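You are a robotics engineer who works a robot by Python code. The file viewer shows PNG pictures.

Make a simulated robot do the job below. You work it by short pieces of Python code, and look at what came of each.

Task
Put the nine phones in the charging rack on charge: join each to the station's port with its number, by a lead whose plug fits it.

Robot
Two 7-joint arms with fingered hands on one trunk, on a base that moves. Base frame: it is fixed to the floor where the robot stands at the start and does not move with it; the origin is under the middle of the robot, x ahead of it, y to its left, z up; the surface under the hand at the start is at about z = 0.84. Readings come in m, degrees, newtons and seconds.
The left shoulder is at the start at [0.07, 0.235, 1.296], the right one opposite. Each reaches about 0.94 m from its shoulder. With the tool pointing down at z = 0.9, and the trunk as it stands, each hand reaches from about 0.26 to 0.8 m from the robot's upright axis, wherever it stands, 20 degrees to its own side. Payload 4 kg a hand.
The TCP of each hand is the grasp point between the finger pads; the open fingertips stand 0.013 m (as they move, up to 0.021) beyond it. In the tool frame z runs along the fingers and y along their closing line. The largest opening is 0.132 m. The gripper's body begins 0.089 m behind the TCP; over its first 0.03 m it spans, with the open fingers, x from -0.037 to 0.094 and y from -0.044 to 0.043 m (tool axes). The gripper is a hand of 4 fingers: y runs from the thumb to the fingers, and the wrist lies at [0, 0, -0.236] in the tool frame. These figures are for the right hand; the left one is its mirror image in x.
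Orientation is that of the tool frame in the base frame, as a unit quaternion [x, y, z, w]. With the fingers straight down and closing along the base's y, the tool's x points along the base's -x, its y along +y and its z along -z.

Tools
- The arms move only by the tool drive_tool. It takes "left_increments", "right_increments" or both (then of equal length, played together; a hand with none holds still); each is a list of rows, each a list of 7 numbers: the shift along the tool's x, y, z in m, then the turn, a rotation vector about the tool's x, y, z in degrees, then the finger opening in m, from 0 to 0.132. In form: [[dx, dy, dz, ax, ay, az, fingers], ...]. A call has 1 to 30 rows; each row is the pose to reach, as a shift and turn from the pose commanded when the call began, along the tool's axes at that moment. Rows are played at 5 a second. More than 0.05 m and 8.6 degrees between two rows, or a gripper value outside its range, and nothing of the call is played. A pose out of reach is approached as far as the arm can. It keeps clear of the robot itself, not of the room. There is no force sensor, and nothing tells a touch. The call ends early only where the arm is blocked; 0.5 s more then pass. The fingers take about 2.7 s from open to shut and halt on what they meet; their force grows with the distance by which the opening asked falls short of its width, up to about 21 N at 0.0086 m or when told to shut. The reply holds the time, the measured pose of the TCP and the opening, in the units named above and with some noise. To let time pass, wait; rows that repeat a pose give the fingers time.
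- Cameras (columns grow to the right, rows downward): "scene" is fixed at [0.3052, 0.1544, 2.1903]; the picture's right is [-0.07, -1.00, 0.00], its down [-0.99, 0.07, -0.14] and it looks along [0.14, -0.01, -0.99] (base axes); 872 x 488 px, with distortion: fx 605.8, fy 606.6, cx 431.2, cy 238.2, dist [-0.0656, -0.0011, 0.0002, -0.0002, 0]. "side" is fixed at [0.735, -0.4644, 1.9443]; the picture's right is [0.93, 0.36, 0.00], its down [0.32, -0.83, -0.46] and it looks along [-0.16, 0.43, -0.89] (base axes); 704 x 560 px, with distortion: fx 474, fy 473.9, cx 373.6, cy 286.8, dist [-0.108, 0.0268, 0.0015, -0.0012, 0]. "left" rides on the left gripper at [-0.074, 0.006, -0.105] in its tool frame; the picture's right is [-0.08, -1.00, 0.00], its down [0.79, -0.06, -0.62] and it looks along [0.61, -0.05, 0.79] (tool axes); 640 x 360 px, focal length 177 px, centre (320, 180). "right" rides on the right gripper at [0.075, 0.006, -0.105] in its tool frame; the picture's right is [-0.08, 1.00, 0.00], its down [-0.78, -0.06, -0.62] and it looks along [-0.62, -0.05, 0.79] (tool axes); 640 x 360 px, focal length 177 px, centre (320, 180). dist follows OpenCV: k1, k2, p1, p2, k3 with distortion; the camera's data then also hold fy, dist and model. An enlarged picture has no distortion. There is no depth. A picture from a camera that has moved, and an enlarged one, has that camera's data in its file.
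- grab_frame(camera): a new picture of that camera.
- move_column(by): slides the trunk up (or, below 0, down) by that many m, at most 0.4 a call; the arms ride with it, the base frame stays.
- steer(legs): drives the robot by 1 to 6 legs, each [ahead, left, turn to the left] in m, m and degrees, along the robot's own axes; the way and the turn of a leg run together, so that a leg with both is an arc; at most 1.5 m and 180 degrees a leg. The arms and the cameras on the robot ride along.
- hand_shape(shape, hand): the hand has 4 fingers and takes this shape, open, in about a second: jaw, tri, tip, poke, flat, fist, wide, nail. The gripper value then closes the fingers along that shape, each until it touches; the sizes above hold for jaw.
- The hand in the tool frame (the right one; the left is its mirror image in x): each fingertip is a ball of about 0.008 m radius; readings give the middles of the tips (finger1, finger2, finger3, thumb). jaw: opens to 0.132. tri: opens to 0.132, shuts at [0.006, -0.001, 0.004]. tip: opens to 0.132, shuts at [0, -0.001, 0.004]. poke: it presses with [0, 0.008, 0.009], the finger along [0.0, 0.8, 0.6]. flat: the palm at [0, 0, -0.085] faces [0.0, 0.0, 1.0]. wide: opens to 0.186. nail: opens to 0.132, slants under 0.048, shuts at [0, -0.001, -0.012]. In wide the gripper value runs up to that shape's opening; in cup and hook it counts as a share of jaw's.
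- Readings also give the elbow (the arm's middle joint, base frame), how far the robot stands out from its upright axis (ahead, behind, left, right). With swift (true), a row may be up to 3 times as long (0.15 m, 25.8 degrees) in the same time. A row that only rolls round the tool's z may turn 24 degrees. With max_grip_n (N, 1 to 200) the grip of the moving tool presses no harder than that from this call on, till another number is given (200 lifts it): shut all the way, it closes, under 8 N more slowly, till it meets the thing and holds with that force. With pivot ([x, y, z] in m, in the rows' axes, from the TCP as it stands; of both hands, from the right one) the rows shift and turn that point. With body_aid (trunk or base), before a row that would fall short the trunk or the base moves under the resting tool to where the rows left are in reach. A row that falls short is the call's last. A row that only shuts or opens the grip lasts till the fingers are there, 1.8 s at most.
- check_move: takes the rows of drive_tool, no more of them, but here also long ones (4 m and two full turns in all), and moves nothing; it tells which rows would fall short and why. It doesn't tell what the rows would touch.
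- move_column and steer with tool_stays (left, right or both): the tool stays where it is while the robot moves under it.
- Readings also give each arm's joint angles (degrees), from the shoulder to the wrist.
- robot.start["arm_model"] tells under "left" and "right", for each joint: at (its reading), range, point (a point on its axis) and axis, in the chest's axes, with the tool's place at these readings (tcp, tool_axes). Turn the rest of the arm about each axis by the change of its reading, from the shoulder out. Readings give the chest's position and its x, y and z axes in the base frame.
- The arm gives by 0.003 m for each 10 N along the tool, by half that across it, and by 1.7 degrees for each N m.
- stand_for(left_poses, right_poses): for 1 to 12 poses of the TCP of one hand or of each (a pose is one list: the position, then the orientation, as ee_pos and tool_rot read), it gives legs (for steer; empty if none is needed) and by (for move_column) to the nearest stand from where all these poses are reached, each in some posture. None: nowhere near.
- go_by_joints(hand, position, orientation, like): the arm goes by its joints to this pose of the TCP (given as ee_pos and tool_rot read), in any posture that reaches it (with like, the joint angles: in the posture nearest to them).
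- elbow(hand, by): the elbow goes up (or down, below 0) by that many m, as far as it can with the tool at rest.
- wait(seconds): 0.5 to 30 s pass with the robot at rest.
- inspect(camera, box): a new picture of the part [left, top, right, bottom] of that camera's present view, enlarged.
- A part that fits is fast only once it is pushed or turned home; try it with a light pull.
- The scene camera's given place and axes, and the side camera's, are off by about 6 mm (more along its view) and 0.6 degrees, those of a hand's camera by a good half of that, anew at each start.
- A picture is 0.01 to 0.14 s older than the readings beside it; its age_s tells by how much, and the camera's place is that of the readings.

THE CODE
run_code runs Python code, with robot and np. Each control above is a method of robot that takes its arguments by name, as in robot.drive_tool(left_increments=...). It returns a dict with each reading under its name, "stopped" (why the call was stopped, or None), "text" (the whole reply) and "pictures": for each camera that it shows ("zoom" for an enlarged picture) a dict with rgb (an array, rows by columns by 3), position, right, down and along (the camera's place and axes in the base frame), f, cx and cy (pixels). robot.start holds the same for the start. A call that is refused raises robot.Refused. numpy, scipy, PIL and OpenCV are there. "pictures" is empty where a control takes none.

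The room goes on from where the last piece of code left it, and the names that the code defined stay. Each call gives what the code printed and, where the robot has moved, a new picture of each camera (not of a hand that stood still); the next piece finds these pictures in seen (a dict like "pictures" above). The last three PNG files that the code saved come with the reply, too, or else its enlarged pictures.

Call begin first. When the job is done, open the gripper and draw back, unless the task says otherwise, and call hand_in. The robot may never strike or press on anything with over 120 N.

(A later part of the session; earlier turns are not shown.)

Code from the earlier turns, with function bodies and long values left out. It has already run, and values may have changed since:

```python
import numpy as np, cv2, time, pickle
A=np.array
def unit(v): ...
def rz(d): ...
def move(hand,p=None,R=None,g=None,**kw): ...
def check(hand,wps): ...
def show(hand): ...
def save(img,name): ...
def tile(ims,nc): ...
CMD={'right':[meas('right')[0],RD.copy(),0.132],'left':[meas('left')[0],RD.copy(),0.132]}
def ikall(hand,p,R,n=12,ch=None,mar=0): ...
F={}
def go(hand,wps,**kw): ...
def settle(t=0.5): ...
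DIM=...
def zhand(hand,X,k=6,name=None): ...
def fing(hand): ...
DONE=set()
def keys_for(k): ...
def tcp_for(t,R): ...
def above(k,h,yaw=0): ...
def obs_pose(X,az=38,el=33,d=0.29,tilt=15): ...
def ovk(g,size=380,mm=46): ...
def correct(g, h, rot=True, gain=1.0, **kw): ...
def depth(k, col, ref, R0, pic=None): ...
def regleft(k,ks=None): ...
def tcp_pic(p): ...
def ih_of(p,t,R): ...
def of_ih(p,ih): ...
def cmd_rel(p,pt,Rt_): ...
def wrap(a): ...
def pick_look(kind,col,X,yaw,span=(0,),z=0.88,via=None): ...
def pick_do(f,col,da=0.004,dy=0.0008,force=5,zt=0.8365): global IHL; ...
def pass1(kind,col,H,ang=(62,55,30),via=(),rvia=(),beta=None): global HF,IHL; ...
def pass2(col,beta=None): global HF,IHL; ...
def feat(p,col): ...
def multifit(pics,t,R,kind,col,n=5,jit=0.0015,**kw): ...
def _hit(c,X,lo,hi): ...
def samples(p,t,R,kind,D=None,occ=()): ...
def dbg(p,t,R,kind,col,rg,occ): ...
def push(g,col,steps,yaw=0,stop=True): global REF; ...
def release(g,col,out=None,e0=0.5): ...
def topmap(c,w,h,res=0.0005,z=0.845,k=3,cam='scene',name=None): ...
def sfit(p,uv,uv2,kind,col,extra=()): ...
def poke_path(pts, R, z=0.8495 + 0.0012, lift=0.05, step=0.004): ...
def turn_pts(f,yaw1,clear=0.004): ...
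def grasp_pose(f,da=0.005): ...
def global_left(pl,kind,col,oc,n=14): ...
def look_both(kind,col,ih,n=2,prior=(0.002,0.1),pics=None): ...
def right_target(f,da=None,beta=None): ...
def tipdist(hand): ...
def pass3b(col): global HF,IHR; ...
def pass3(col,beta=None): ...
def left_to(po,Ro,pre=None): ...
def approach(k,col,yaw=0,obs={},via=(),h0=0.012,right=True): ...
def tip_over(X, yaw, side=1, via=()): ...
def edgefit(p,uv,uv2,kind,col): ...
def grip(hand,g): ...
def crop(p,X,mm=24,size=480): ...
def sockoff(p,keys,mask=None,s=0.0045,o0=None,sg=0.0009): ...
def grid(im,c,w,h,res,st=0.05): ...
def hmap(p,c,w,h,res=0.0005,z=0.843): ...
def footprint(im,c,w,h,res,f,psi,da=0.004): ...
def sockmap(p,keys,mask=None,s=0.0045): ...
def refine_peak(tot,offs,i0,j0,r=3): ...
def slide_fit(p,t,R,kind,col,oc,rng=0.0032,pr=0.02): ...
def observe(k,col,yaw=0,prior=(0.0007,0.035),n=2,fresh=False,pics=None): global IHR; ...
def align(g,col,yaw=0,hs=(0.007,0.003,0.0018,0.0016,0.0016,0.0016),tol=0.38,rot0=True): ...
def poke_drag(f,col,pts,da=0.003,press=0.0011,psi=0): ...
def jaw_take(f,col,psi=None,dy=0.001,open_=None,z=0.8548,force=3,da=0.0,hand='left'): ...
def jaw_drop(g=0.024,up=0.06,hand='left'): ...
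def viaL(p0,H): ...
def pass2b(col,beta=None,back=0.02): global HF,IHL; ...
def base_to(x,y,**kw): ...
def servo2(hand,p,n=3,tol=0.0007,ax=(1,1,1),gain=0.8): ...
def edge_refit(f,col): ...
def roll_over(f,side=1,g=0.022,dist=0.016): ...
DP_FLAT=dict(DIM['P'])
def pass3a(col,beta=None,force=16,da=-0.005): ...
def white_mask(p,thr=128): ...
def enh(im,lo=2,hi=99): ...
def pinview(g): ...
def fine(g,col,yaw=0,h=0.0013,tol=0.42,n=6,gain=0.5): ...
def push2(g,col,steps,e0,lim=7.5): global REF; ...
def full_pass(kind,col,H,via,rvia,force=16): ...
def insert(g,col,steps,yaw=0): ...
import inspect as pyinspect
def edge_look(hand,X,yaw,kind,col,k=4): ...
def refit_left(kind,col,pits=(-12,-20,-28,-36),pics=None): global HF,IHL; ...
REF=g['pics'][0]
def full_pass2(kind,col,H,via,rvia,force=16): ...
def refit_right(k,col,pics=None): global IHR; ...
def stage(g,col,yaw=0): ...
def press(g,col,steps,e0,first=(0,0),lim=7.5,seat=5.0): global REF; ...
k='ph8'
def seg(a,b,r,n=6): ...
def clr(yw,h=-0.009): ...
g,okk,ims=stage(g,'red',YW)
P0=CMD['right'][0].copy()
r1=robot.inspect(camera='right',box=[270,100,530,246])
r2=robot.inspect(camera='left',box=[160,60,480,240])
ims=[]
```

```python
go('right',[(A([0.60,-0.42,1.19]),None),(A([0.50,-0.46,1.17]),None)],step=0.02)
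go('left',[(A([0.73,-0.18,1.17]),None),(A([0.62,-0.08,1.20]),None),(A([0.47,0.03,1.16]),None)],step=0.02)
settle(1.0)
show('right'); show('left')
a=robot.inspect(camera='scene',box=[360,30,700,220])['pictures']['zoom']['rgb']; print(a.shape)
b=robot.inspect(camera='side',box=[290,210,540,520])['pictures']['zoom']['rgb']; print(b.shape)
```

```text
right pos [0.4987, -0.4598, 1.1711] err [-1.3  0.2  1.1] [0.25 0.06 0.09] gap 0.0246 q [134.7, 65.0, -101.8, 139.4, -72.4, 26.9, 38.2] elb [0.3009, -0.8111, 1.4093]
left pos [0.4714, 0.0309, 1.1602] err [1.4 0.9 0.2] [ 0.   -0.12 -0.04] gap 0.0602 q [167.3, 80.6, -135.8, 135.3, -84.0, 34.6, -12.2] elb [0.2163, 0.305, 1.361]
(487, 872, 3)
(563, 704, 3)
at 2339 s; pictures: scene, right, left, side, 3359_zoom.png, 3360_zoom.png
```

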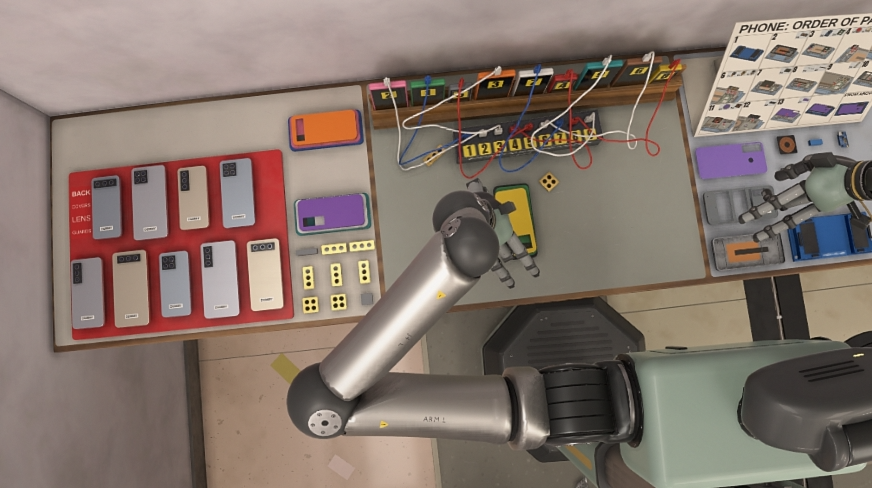

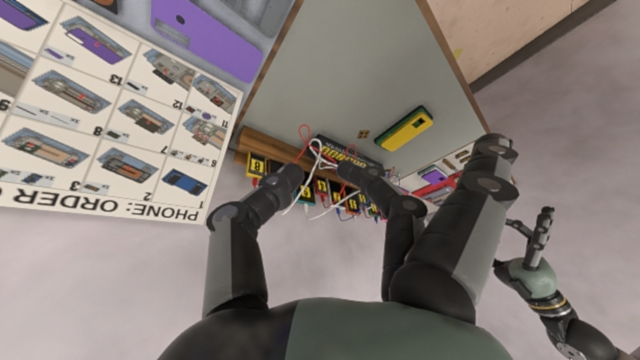

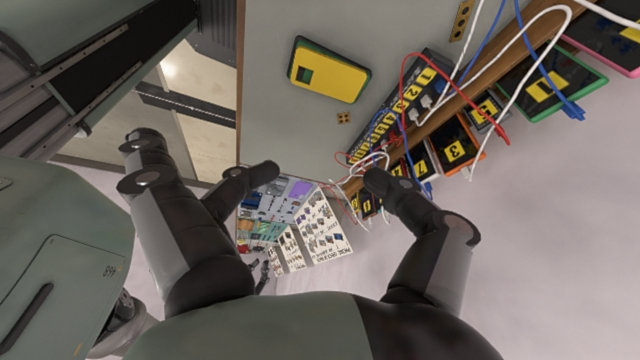

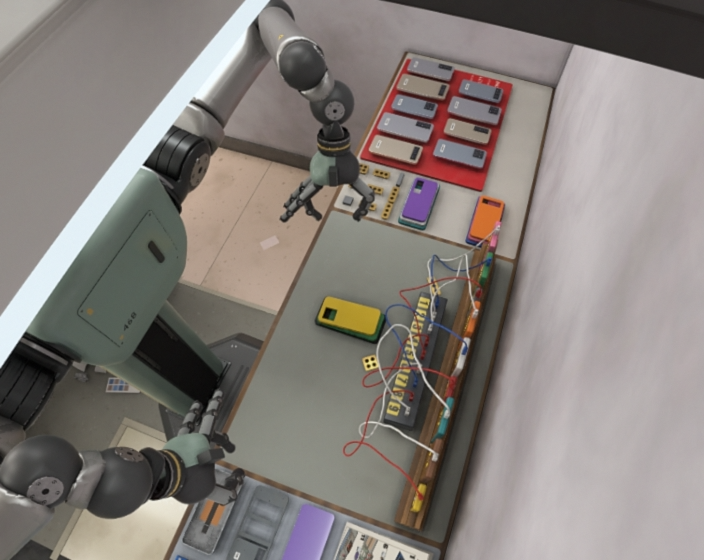

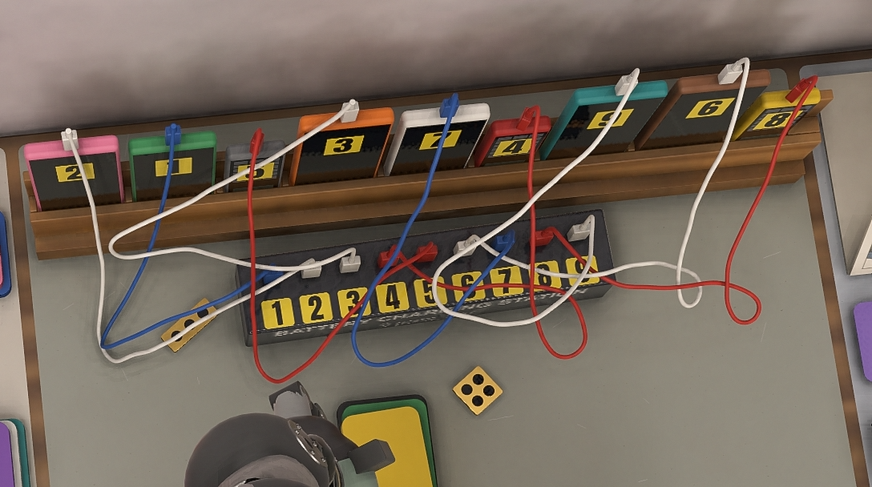

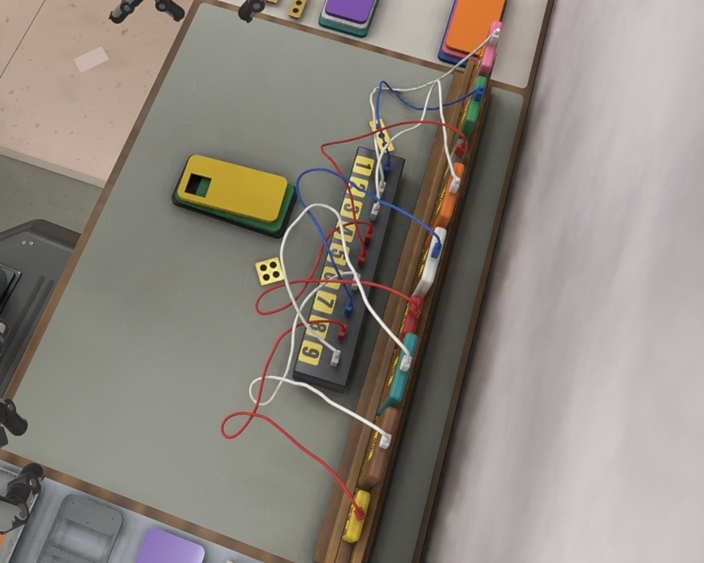

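```python
s0=robot.start['pictures']['scene']['rgb']; s1=robot.grab_frame(camera='scene')['pictures']['scene']['rgb']
import cv2
def up(im,b,s): return cv2.resize(im[b[1]:b[3],b[0]:b[2]],None,fx=s,fy=s,interpolation=cv2.INTER_CUBIC)
save(np.vstack([up(s0,[40,0,872,360],1.6),up(s1,[40,0,872,360],1.6)]),'a.png')
d0=robot.start['pictures']['side']['rgb']; d1=robot.grab_frame(camera='side')['pictures']['side']['rgb']
save(np.hstack([up(d0,[200,40,570,560],1.8),up(d1,[200,40,570,560],1.8)]),'b.png')
a=robot.inspect(camera='scene',box=[445,100,605,190])['pictures']['zoom']['rgb']
save(a,'c.png')
```

```text
at 2339 s; pictures: a.png, b.png, c.png
```

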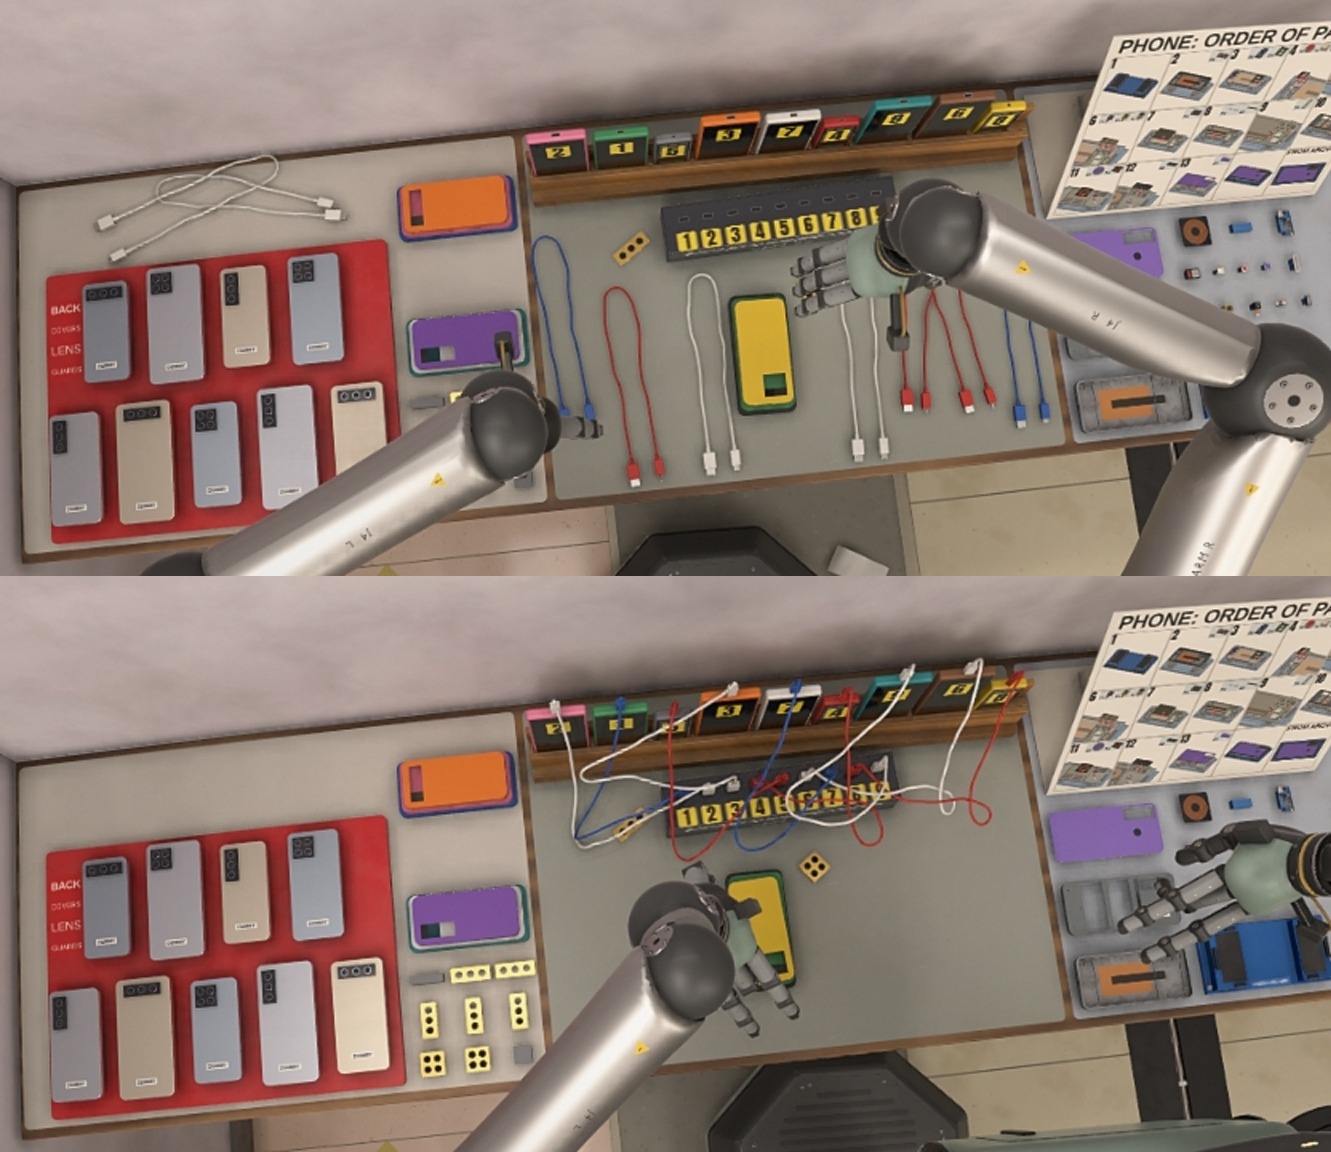

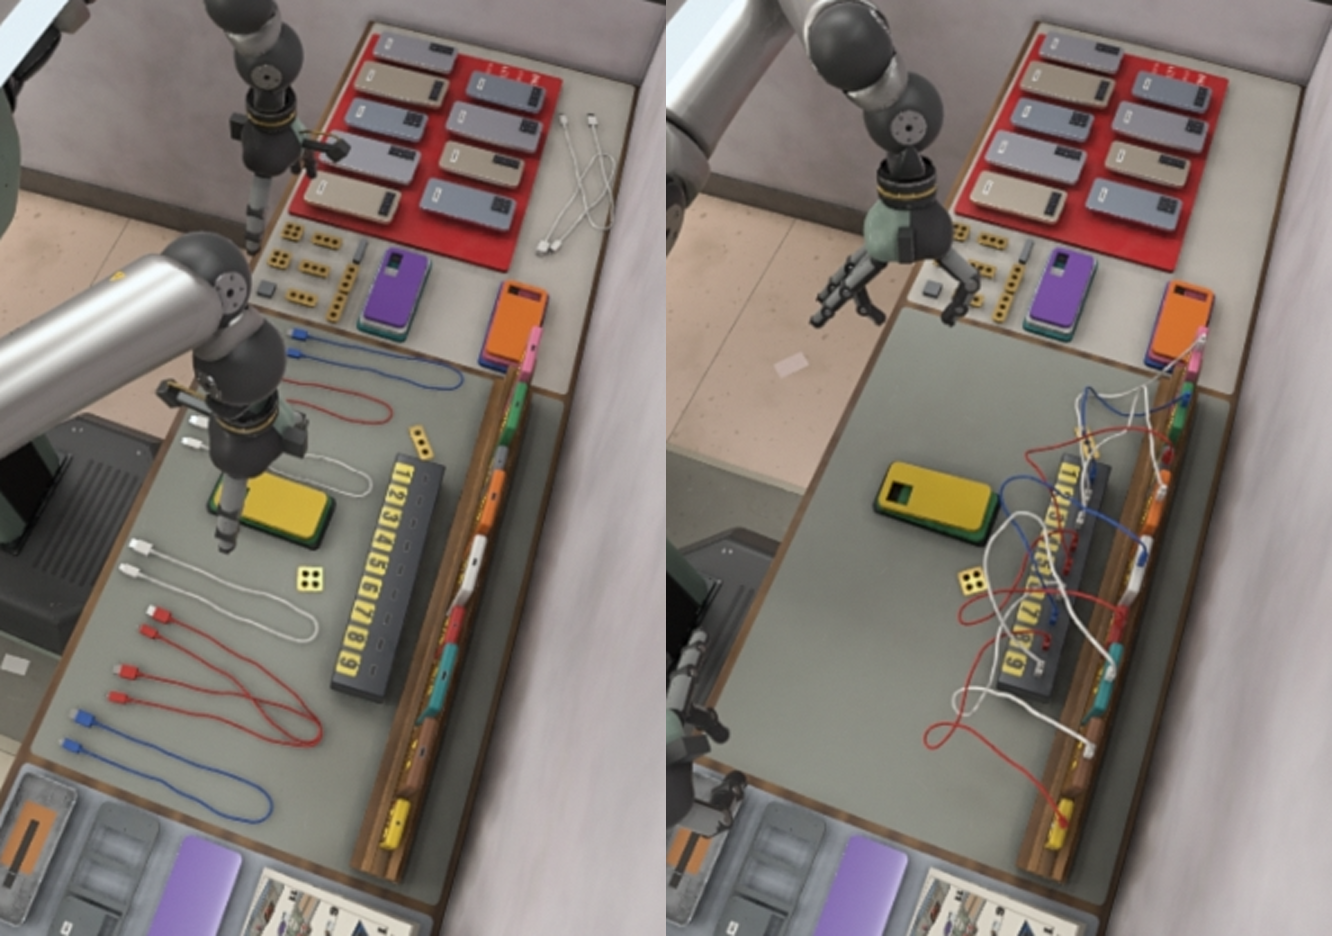

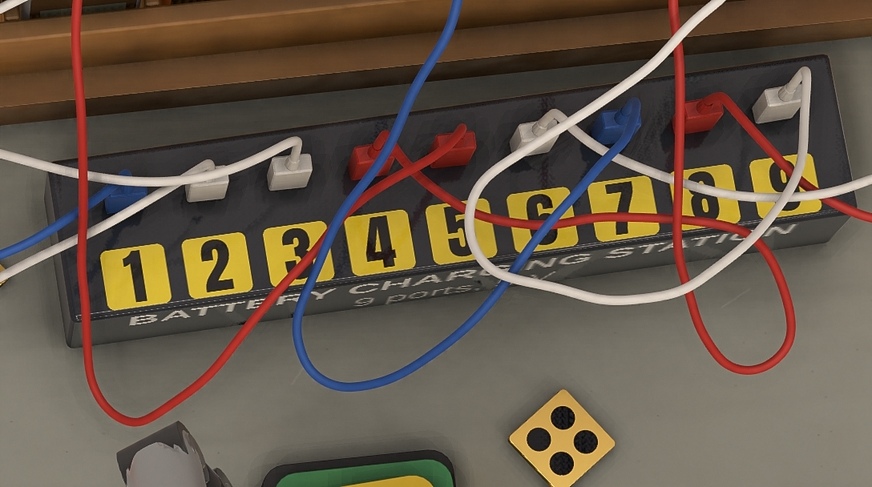

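```python
p0=robot.start['pictures']['side']; p1=robot.grab_frame(camera='side')['pictures']['side']
print({k_:v for k_,v in p0.items() if k_!='rgb'})
def rectify(p,c,w,res,z):
    n=int(w/res); u=(np.arange(n)-n/2)*res
    Y,X=np.meshgrid(c[1]-u,c[0]-u)
    P=np.stack([X,Y,np.full_like(X,z)],-1)-A(p['position'])
    x=P@A(p['right'])/(P@A(p['along'])); y=P@A(p['down'])/(P@A(p['along']))
    d=p.get('dist'); 
    if d is not None:
        r2=x*x+y*y; kk=1+d[0]*r2+d[1]*r2*r2
        x,y=x*kk+2*d[2]*x*y+d[3]*(r2+2*x*x),y*kk+d[2]*(r2+2*y*y)+2*d[3]*x*y
    return cv2.remap(p['rgb'],(x*p['f']+p['cx']).astype('f4'),(y*p.get('fy',p['f'])+p['cy']).astype('f4'),cv2.INTER_CUBIC)
ims=[]
for c,w in (((0.604,-0.13),0.09),((0.665,0.13),0.12),((0.52,-0.04),0.24)):
    for p in (p0,p1):
        im=rectify(p,c,w,w/400,0.846)[:400,:400]; ims.append(im)
        if w<0.1:
            hsv=cv2.cvtColor(im,cv2.COLOR_RGB2HSV); m=((hsv[...,0]>15)&(hsv[...,0]<35)&(hsv[...,1]>70)&(hsv[...,2]>120)).astype('u1')
            cs,_=cv2.findContours(m,cv2.RETR_EXTERNAL,cv2.CHAIN_APPROX_NONE); cc=max(cs,key=cv2.contourArea); print(cv2.minAreaRect(cc))
save(tile([ims[0],ims[2],ims[4],ims[1],ims[3],ims[5]],3),'a.png')
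```

```text
{'position': array([ 0.735 , -0.4644,  1.9443]), 'right': array([0.9345, 0.3561, 0.    ]), 'down': array([ 0.3158, -0.8286, -0.4623]), 'along': array([-0.1646,  0.432 , -0.8867]), 'f': 474.0, 'cx': 373.6, 'cy': 286.8, 'fy': 473.9, 'dist': array([-0.108 ,  0.0268,  0.0015, -0.0012,  0.    ]), 'model': 'radial', 'age_s': 0.111}
((171.00579833984375, 224.89454650878906), (135.54335021972656, 139.95472717285156), 68.35556030273438)
((179.75033569335938, 237.29351806640625), (162.18519592285156, 171.13137817382812), 54.05788803100586)
at 2339 s; pictures: a.png
```

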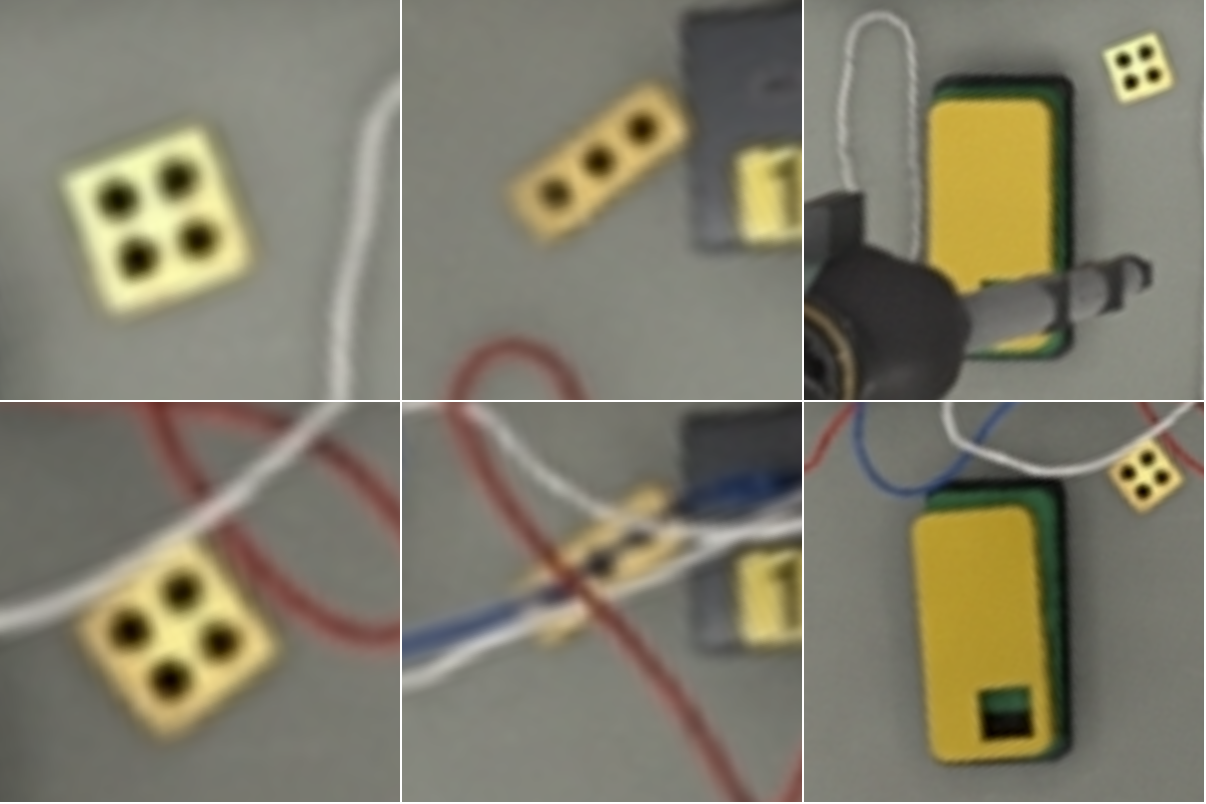

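```python
def Rlook(az,tilt):
    t=np.radians(tilt); x=A([np.cos(t),0,np.sin(t)]); z=A([np.sin(t),0,-np.cos(t)])
    return rz(-az)@np.stack([x,np.cross(z,x),z],1)
print(np.round(Rlook(70,20),3))
for az,tl in ((40,40),(30,40),(20,40),(50,40)):
    print(az,tl)
    try: print(check('left',[(A([0.48,0.05,1.13]),Rlook(az,tl)),(A([0.53,0.05,1.03]),Rlook(az,tl)),(A([0.53,-0.2,1.03]),Rlook(az,tl))]))
    except Exception as ex: print(ex)
```

```text
[[ 0.321 -0.94   0.117]
 [-0.883 -0.342 -0.321]
 [ 0.342  0.    -0.94 ]]
40 40
left hand would fall short: row 1, 2, 3 (row 1: joint 1, 5 at its end (1 is at the shoulder); short by 0.037 m and 36.0 degrees; the last pose is in reach with the trunk moved by 0.05 m; with body_aid the robot looks for a place from which the rows are in reach)
left fingertips at the last pose, as now bent (base frame): [[0.445, -0.259, 1.026], [0.504, -0.225, 1.033], [0.471, -0.282, 1.055], [0.553, -0.164, 1.035]]
30 40
left hand would fall short: row 1, 2, 3 (row 1: joint 1, 5 at its end (1 is at the shoulder); short by 0.037 m and 44.0 degrees; the last pose is in reach with the trunk moved by 0.1 m; with body_aid the robot looks for a place from which the rows are in reach)
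left fingertips at the last pose, as now bent (base frame): [[0.457, -0.273, 1.026], [0.51, -0.229, 1.033], [0.487, -0.291, 1.055], [0.547, -0.161, 1.035]]
20 40
left hand would fall short: row 1, 2, 3 (row 1: joint 1, 5 at its end (1 is at the shoulder); short by 0.037 m and 53.0 degrees; the last pose is in reach with the trunk moved by 0.1 m; with body_aid the robot looks for a place from which the rows are in reach)
left fingertips at the last pose, as now bent (base frame): [[0.471, -0.284, 1.026], [0.515, -0.232, 1.033], [0.504, -0.297, 1.055], [0.54, -0.158, 1.035]]
50 40
left hand would fall short: row 1, 2, 3 (row 1: joint 1, 5 at its end (1 is at the shoulder); short by 0.037 m and 28.0 degrees; the last pose is in reach with the trunk moved by 0.05 m; with body_aid the robot looks for a place from which the rows are in reach)
left fingertips at the last pose, as now bent (base frame): [[0.435, -0.243, 1.026], [0.5, -0.22, 1.033], [0.457, -0.271, 1.055], [0.558, -0.169, 1.035]]
at 2339 s; pictures: scene, side
```

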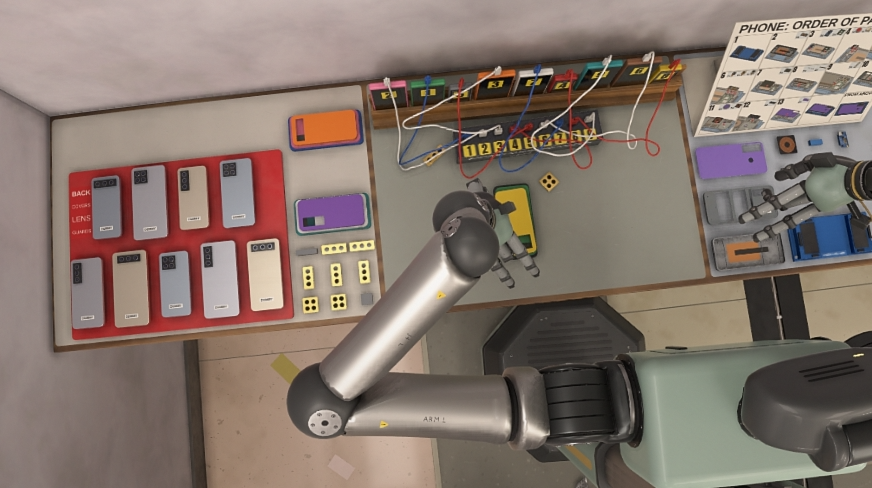

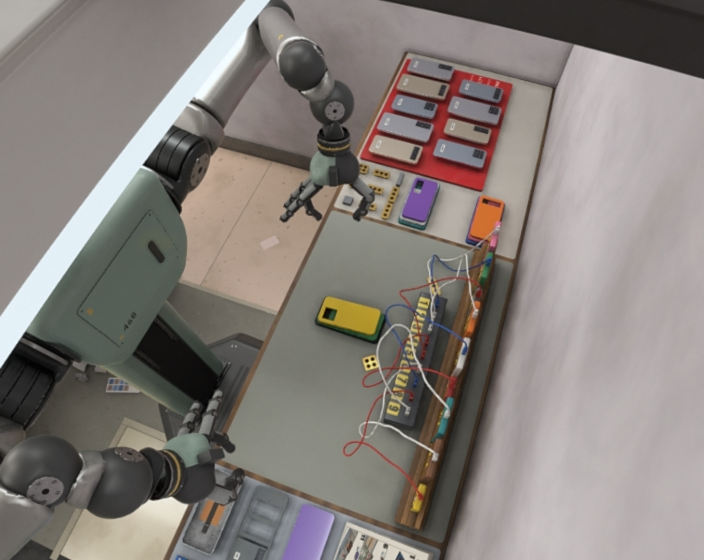

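```python
Rl=CMD['left'][1]
for az,tl in ((40,35),(30,35),(50,35)):
    print(az,tl)
    check('left',[(A([0.52,0.16,1.12]),Rl),(A([0.53,0.20,1.03]),Rlook(60,25)),(A([0.53,0.20,1.02]),Rlook(az,tl)),(A([0.53,0.0,1.02]),Rlook(az,tl)),(A([0.53,-0.18,1.02]),Rlook(az,tl)),(A([0.52,-0.10,0.93]),Rlook(az,tl)),(A([0.52,0.1,0.93]),Rlook(az,tl))])
```

```text
40 35
30 35
50 35
at 2339 s; pictures: scene, side
```

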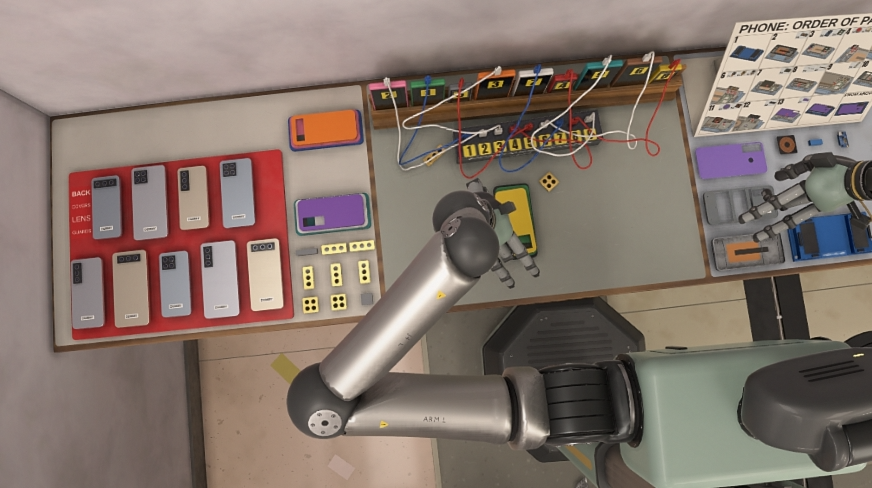

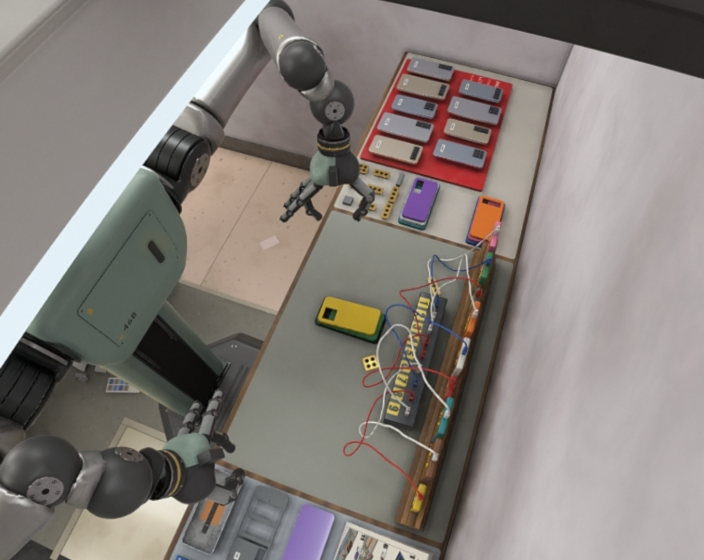

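```python
RV=Rlook(30,35)
move('left',g=0.10)
go('left',[(A([0.52,0.16,1.12]),Rl),(A([0.52,0.20,1.03]),Rlook(60,25)),(A([0.52,0.20,1.02]),RV)],step=0.02); settle(1.0)
show('left')
def upright(p,X,mm=40,size=400):
    c=A(p['position']); d=unit(A(X)-c); r=unit(np.cross(d,[0,0,1])); u=np.cross(r,d)
    s=(np.arange(size)-size/2)*mm/1000/size
    P=A(X)+s[None,:,None]*r-s[:,None,None]*u-c
    z=P@A(p['along']); x=P@A(p['right'])/z; y=P@A(p['down'])/z
    return cv2.remap(p['rgb'],(x*p['f']+p['cx']).astype('f4'),(y*p['f']+p['cy']).astype('f4'),cv2.INTER_CUBIC)
def views(keys,hand='left',mm=50,size=400):
    out=[]
    for k_ in keys:
        im=np.ascontiguousarray(upright(zhand(hand,F[k_],6),F[k_]+A([0,0,0.008]),mm,size)); cv2.putText(im,k_,(5,20),0,0.7,(255,255,0),2); out.append(im)
    return out
V1=views(['ph2','ph1','ph5','ph3','ph7','ph4']); save(tile(V1,3),'a.png')
```

```text
left left hand would fall short: row 1, 2, 3 (row 1: joint 1, 5 at its end (1 is at the shoulder); short by 0.145 m and 0.0 degrees; another posture of the arm reaches the last pose; with body_aid the robot looks for a place from which the rows are in reach)
Traceback (most recent call last):
  File "code316", line 3, in <module>
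    go('left',[(A([0.52,0.16,1.12]),Rl),(A([0.52,0.20,1.03]),Rlook(60,25)),(A([0.52,0.20,1.02]),RV)],step=0.02); settle(1.0)
    ~~^^^^^^^^^^^^^^^^^^^^^^^^^^^^^^^^^^^^^^^^^^^^^^^^^^^^^^^^^^^^^^^^^^^^^^^^^^^^^^^^^^^^^^^^^^^^^^^^^^^^^^^^^
RuntimeError: out of reach
at 2341 s; pictures: scene, left, side
```

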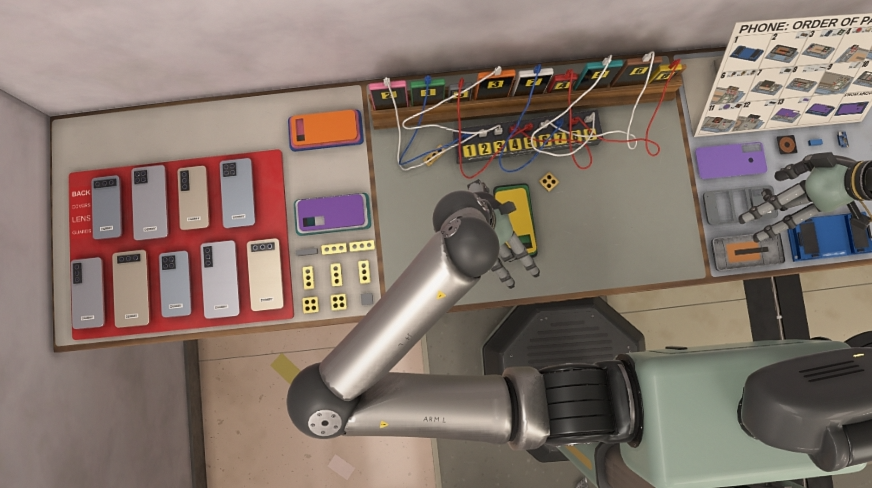

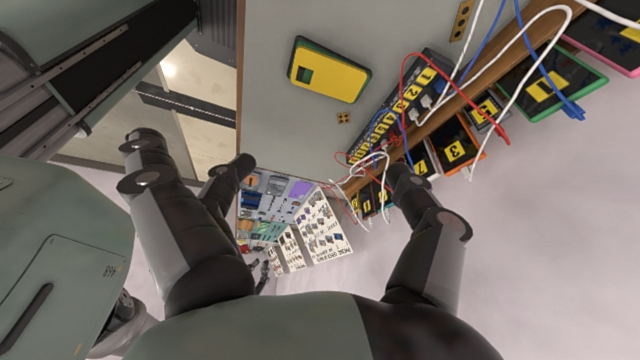

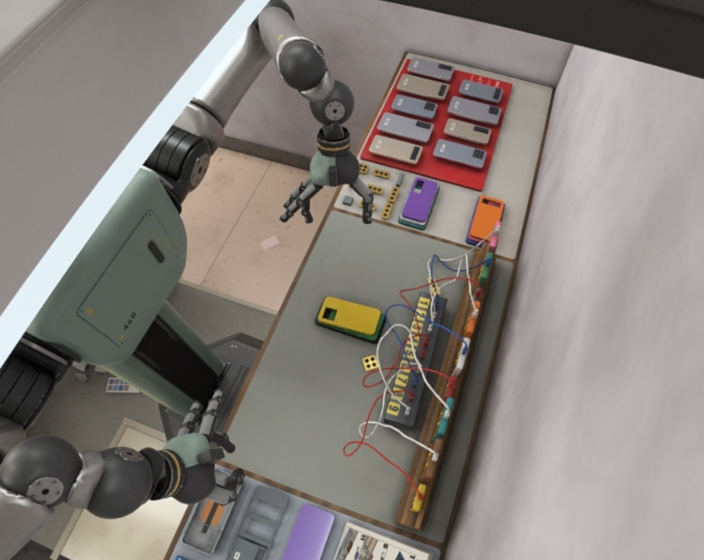

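```python
for wps in ([(A([0.50,0.0,1.03]),Rl)],
            [(A([0.52,-0.03,1.16]),Rl),(A([0.52,-0.03,1.02]),Rl),(A([0.52,0.0,1.02]),RV),(A([0.52,0.2,1.02]),RV)],
            [(A([0.52,-0.03,1.16]),Rl),(A([0.52,-0.03,1.02]),Rl),(A([0.52,-0.03,1.02]),Rlook(50,35)),(A([0.52,0.2,1.02]),Rlook(50,35))]):
    print(check('left',wps))
print(robot.start['arm_model']['left'])
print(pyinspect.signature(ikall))
```

```text
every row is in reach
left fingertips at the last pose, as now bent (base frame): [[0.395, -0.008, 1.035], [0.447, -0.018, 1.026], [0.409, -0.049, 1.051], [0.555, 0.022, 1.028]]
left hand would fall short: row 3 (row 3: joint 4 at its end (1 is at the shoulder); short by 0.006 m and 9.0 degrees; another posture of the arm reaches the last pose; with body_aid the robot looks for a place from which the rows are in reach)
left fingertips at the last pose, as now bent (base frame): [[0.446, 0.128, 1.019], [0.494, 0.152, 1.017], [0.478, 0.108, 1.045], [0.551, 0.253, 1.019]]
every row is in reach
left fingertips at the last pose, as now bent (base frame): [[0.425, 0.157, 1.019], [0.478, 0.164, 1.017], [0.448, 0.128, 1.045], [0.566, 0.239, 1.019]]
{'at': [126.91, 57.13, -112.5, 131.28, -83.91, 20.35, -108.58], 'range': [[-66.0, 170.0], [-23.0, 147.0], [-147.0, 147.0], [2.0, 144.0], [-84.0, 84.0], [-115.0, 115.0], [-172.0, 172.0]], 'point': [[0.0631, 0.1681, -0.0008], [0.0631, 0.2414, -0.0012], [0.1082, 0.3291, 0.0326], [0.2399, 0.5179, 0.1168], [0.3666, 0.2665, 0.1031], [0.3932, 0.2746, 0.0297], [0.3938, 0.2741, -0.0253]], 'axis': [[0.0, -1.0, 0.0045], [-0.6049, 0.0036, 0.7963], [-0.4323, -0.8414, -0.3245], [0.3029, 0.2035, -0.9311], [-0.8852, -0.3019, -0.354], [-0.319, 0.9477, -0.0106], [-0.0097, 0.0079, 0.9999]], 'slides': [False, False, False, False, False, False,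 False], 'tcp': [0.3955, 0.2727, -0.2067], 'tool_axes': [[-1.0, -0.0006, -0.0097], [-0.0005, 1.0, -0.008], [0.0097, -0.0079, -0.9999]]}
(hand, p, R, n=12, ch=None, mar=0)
at 2341 s; pictures: scene, side
```

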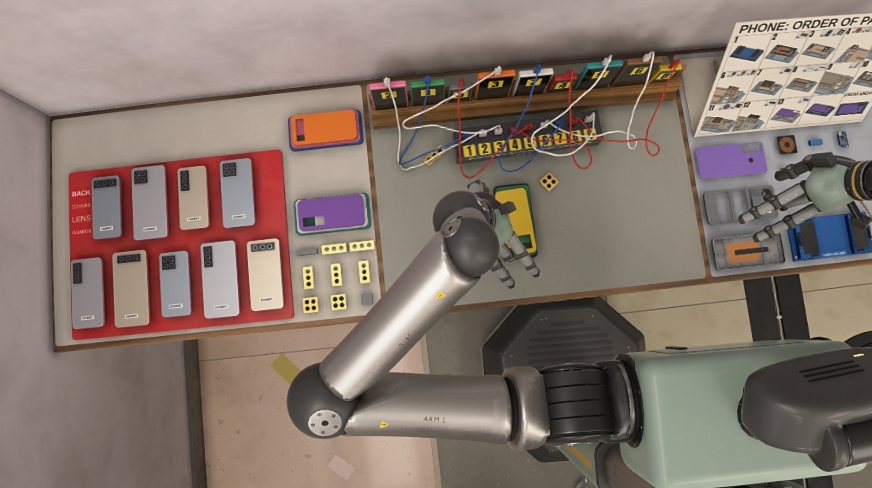

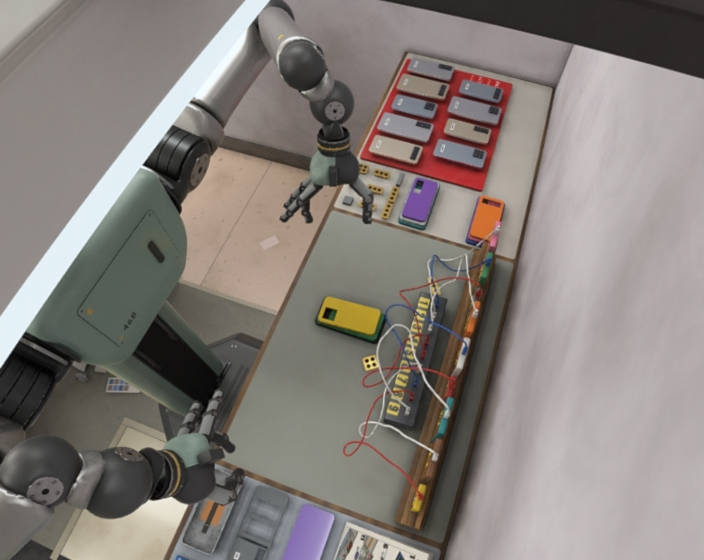

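```python
RV=Rlook(50,35)
move('left',g=0.07)
go('left',[(A([0.51,-0.03,1.15]),Rl),(A([0.51,-0.03,1.02]),Rl),(A([0.515,-0.03,1.02]),RV),(A([0.52,0.12,1.02]),RV)],step=0.02); settle(1.0)
show('left')
def upright(p,X,mm=40,size=400):
    c=A(p['position']); d=unit(A(X)-c); r=unit(np.cross(d,[0,0,1])); u=np.cross(r,d)
    s=(np.arange(size)-size/2)*mm/1000/size
    P=A(X)+s[None,:,None]*r-s[:,None,None]*u-c
    z=P@A(p['along']); x=P@A(p['right'])/z; y=P@A(p['down'])/z
    return cv2.remap(p['rgb'],(x*p['f']+p['cx']).astype('f4'),(y*p['f']+p['cy']).astype('f4'),cv2.INTER_CUBIC)
def views(keys,hand='left',mm=50,size=400):
    out=[]
    for k_ in keys:
        im=np.ascontiguousarray(upright(zhand(hand,F[k_],6),F[k_]+A([0,0,0.008]),mm,size)); cv2.putText(im,k_,(5,20),0,0.7,(255,255,0),2); out.append(im)
    return out
V1=views(['ph2','ph1','ph5','ph3','ph7','ph4']); save(tile(V1,3),'a.png')
```

```text
left pos [0.5175, 0.1234, 1.0218] err [-2.5  3.4  1.8] [ 0.    0.17 -0.16] gap 0.0702 q [123.2, 106.8, -117.0, 123.8, -68.9, 12.6, -28.1] elb [0.1217, 0.305, 1.2434]
at 2349 s; pictures: scene, left, side, a.png
```

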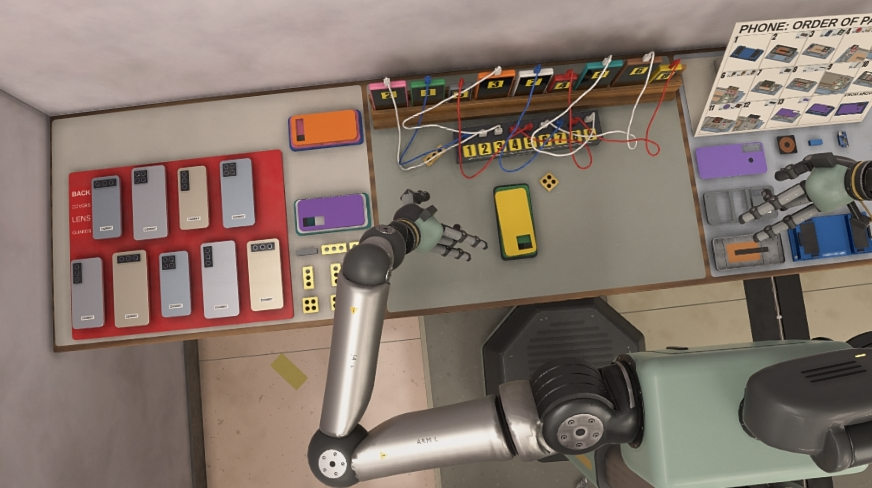

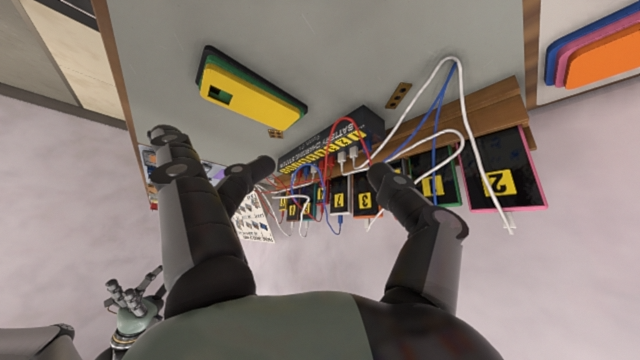

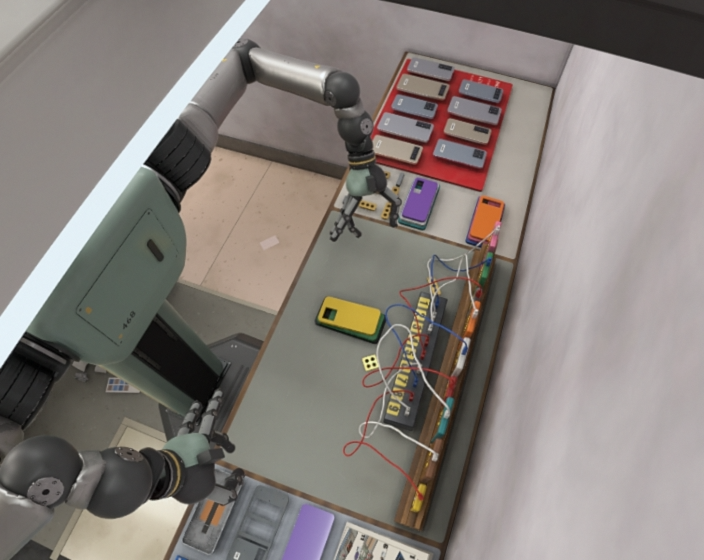

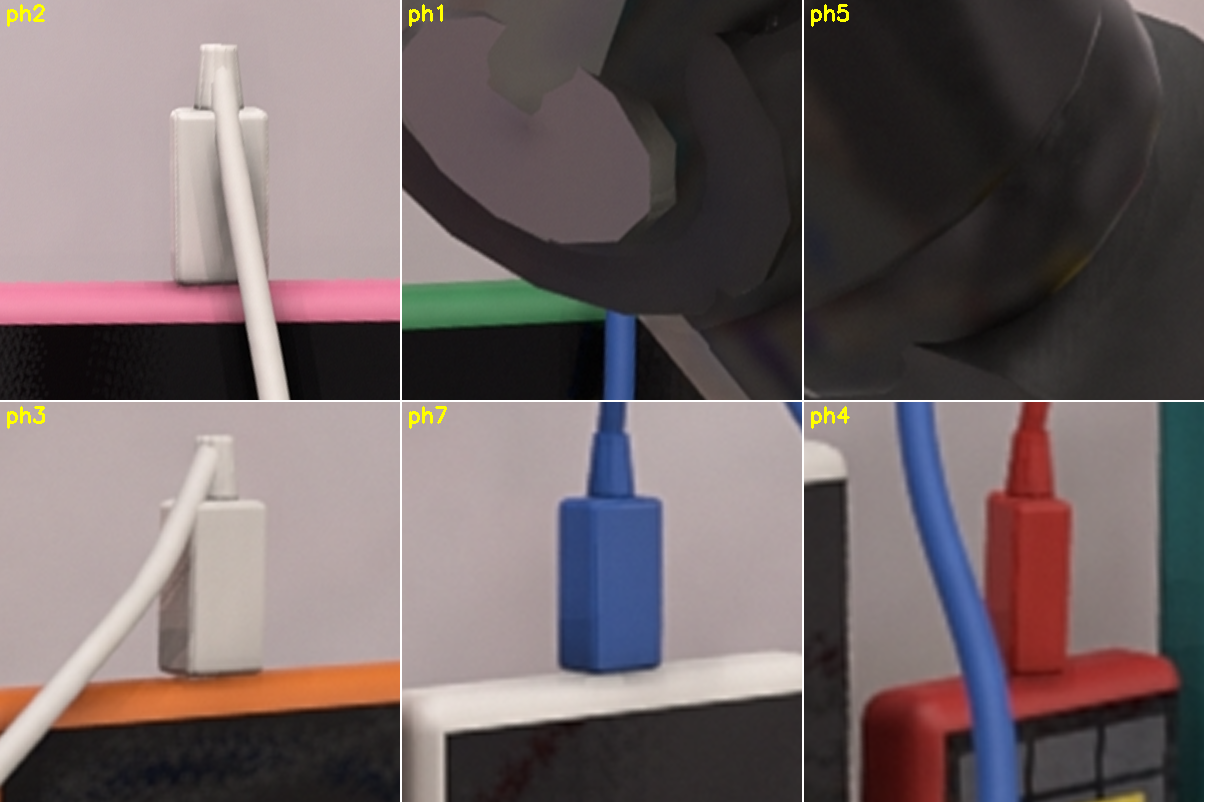

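```python
go('left',[(A([0.52,0.01,0.975]),RV)],step=0.02); settle(1.0); show('left')
V=views(['ph2','ph1','ph5','ph7','ph4','ph9'],mm=40); save(tile(V,3),'a.png')
go('left',[(A([0.52,-0.18,0.975]),RV)],step=0.02); settle(1.0); show('left')
V=views(['ph5','ph3','ph7','ph9','ph6','ph8'],mm=40); save(tile(V,3),'b.png')
```

```text
left pos [0.5175, 0.0136, 0.9775] err [-2.5  3.6  2.5] [ 0.    0.17 -0.16] gap 0.0702 q [117.3, 96.0, -128.2, 135.5, -49.9, -2.4, -13.7] elb [0.1788, 0.3125, 1.2695]
left pos [0.5202, -0.1769, 0.9776] err [0.2 3.1 2.6] [ 0.    0.17 -0.16] gap 0.0702 q [100.4, 55.8, -116.7, 142.2, -41.7, -27.4, 22.8] elb [0.3959, 0.2357, 1.315]
at 2355 s; pictures: scene, left, side, a.png, b.png
```

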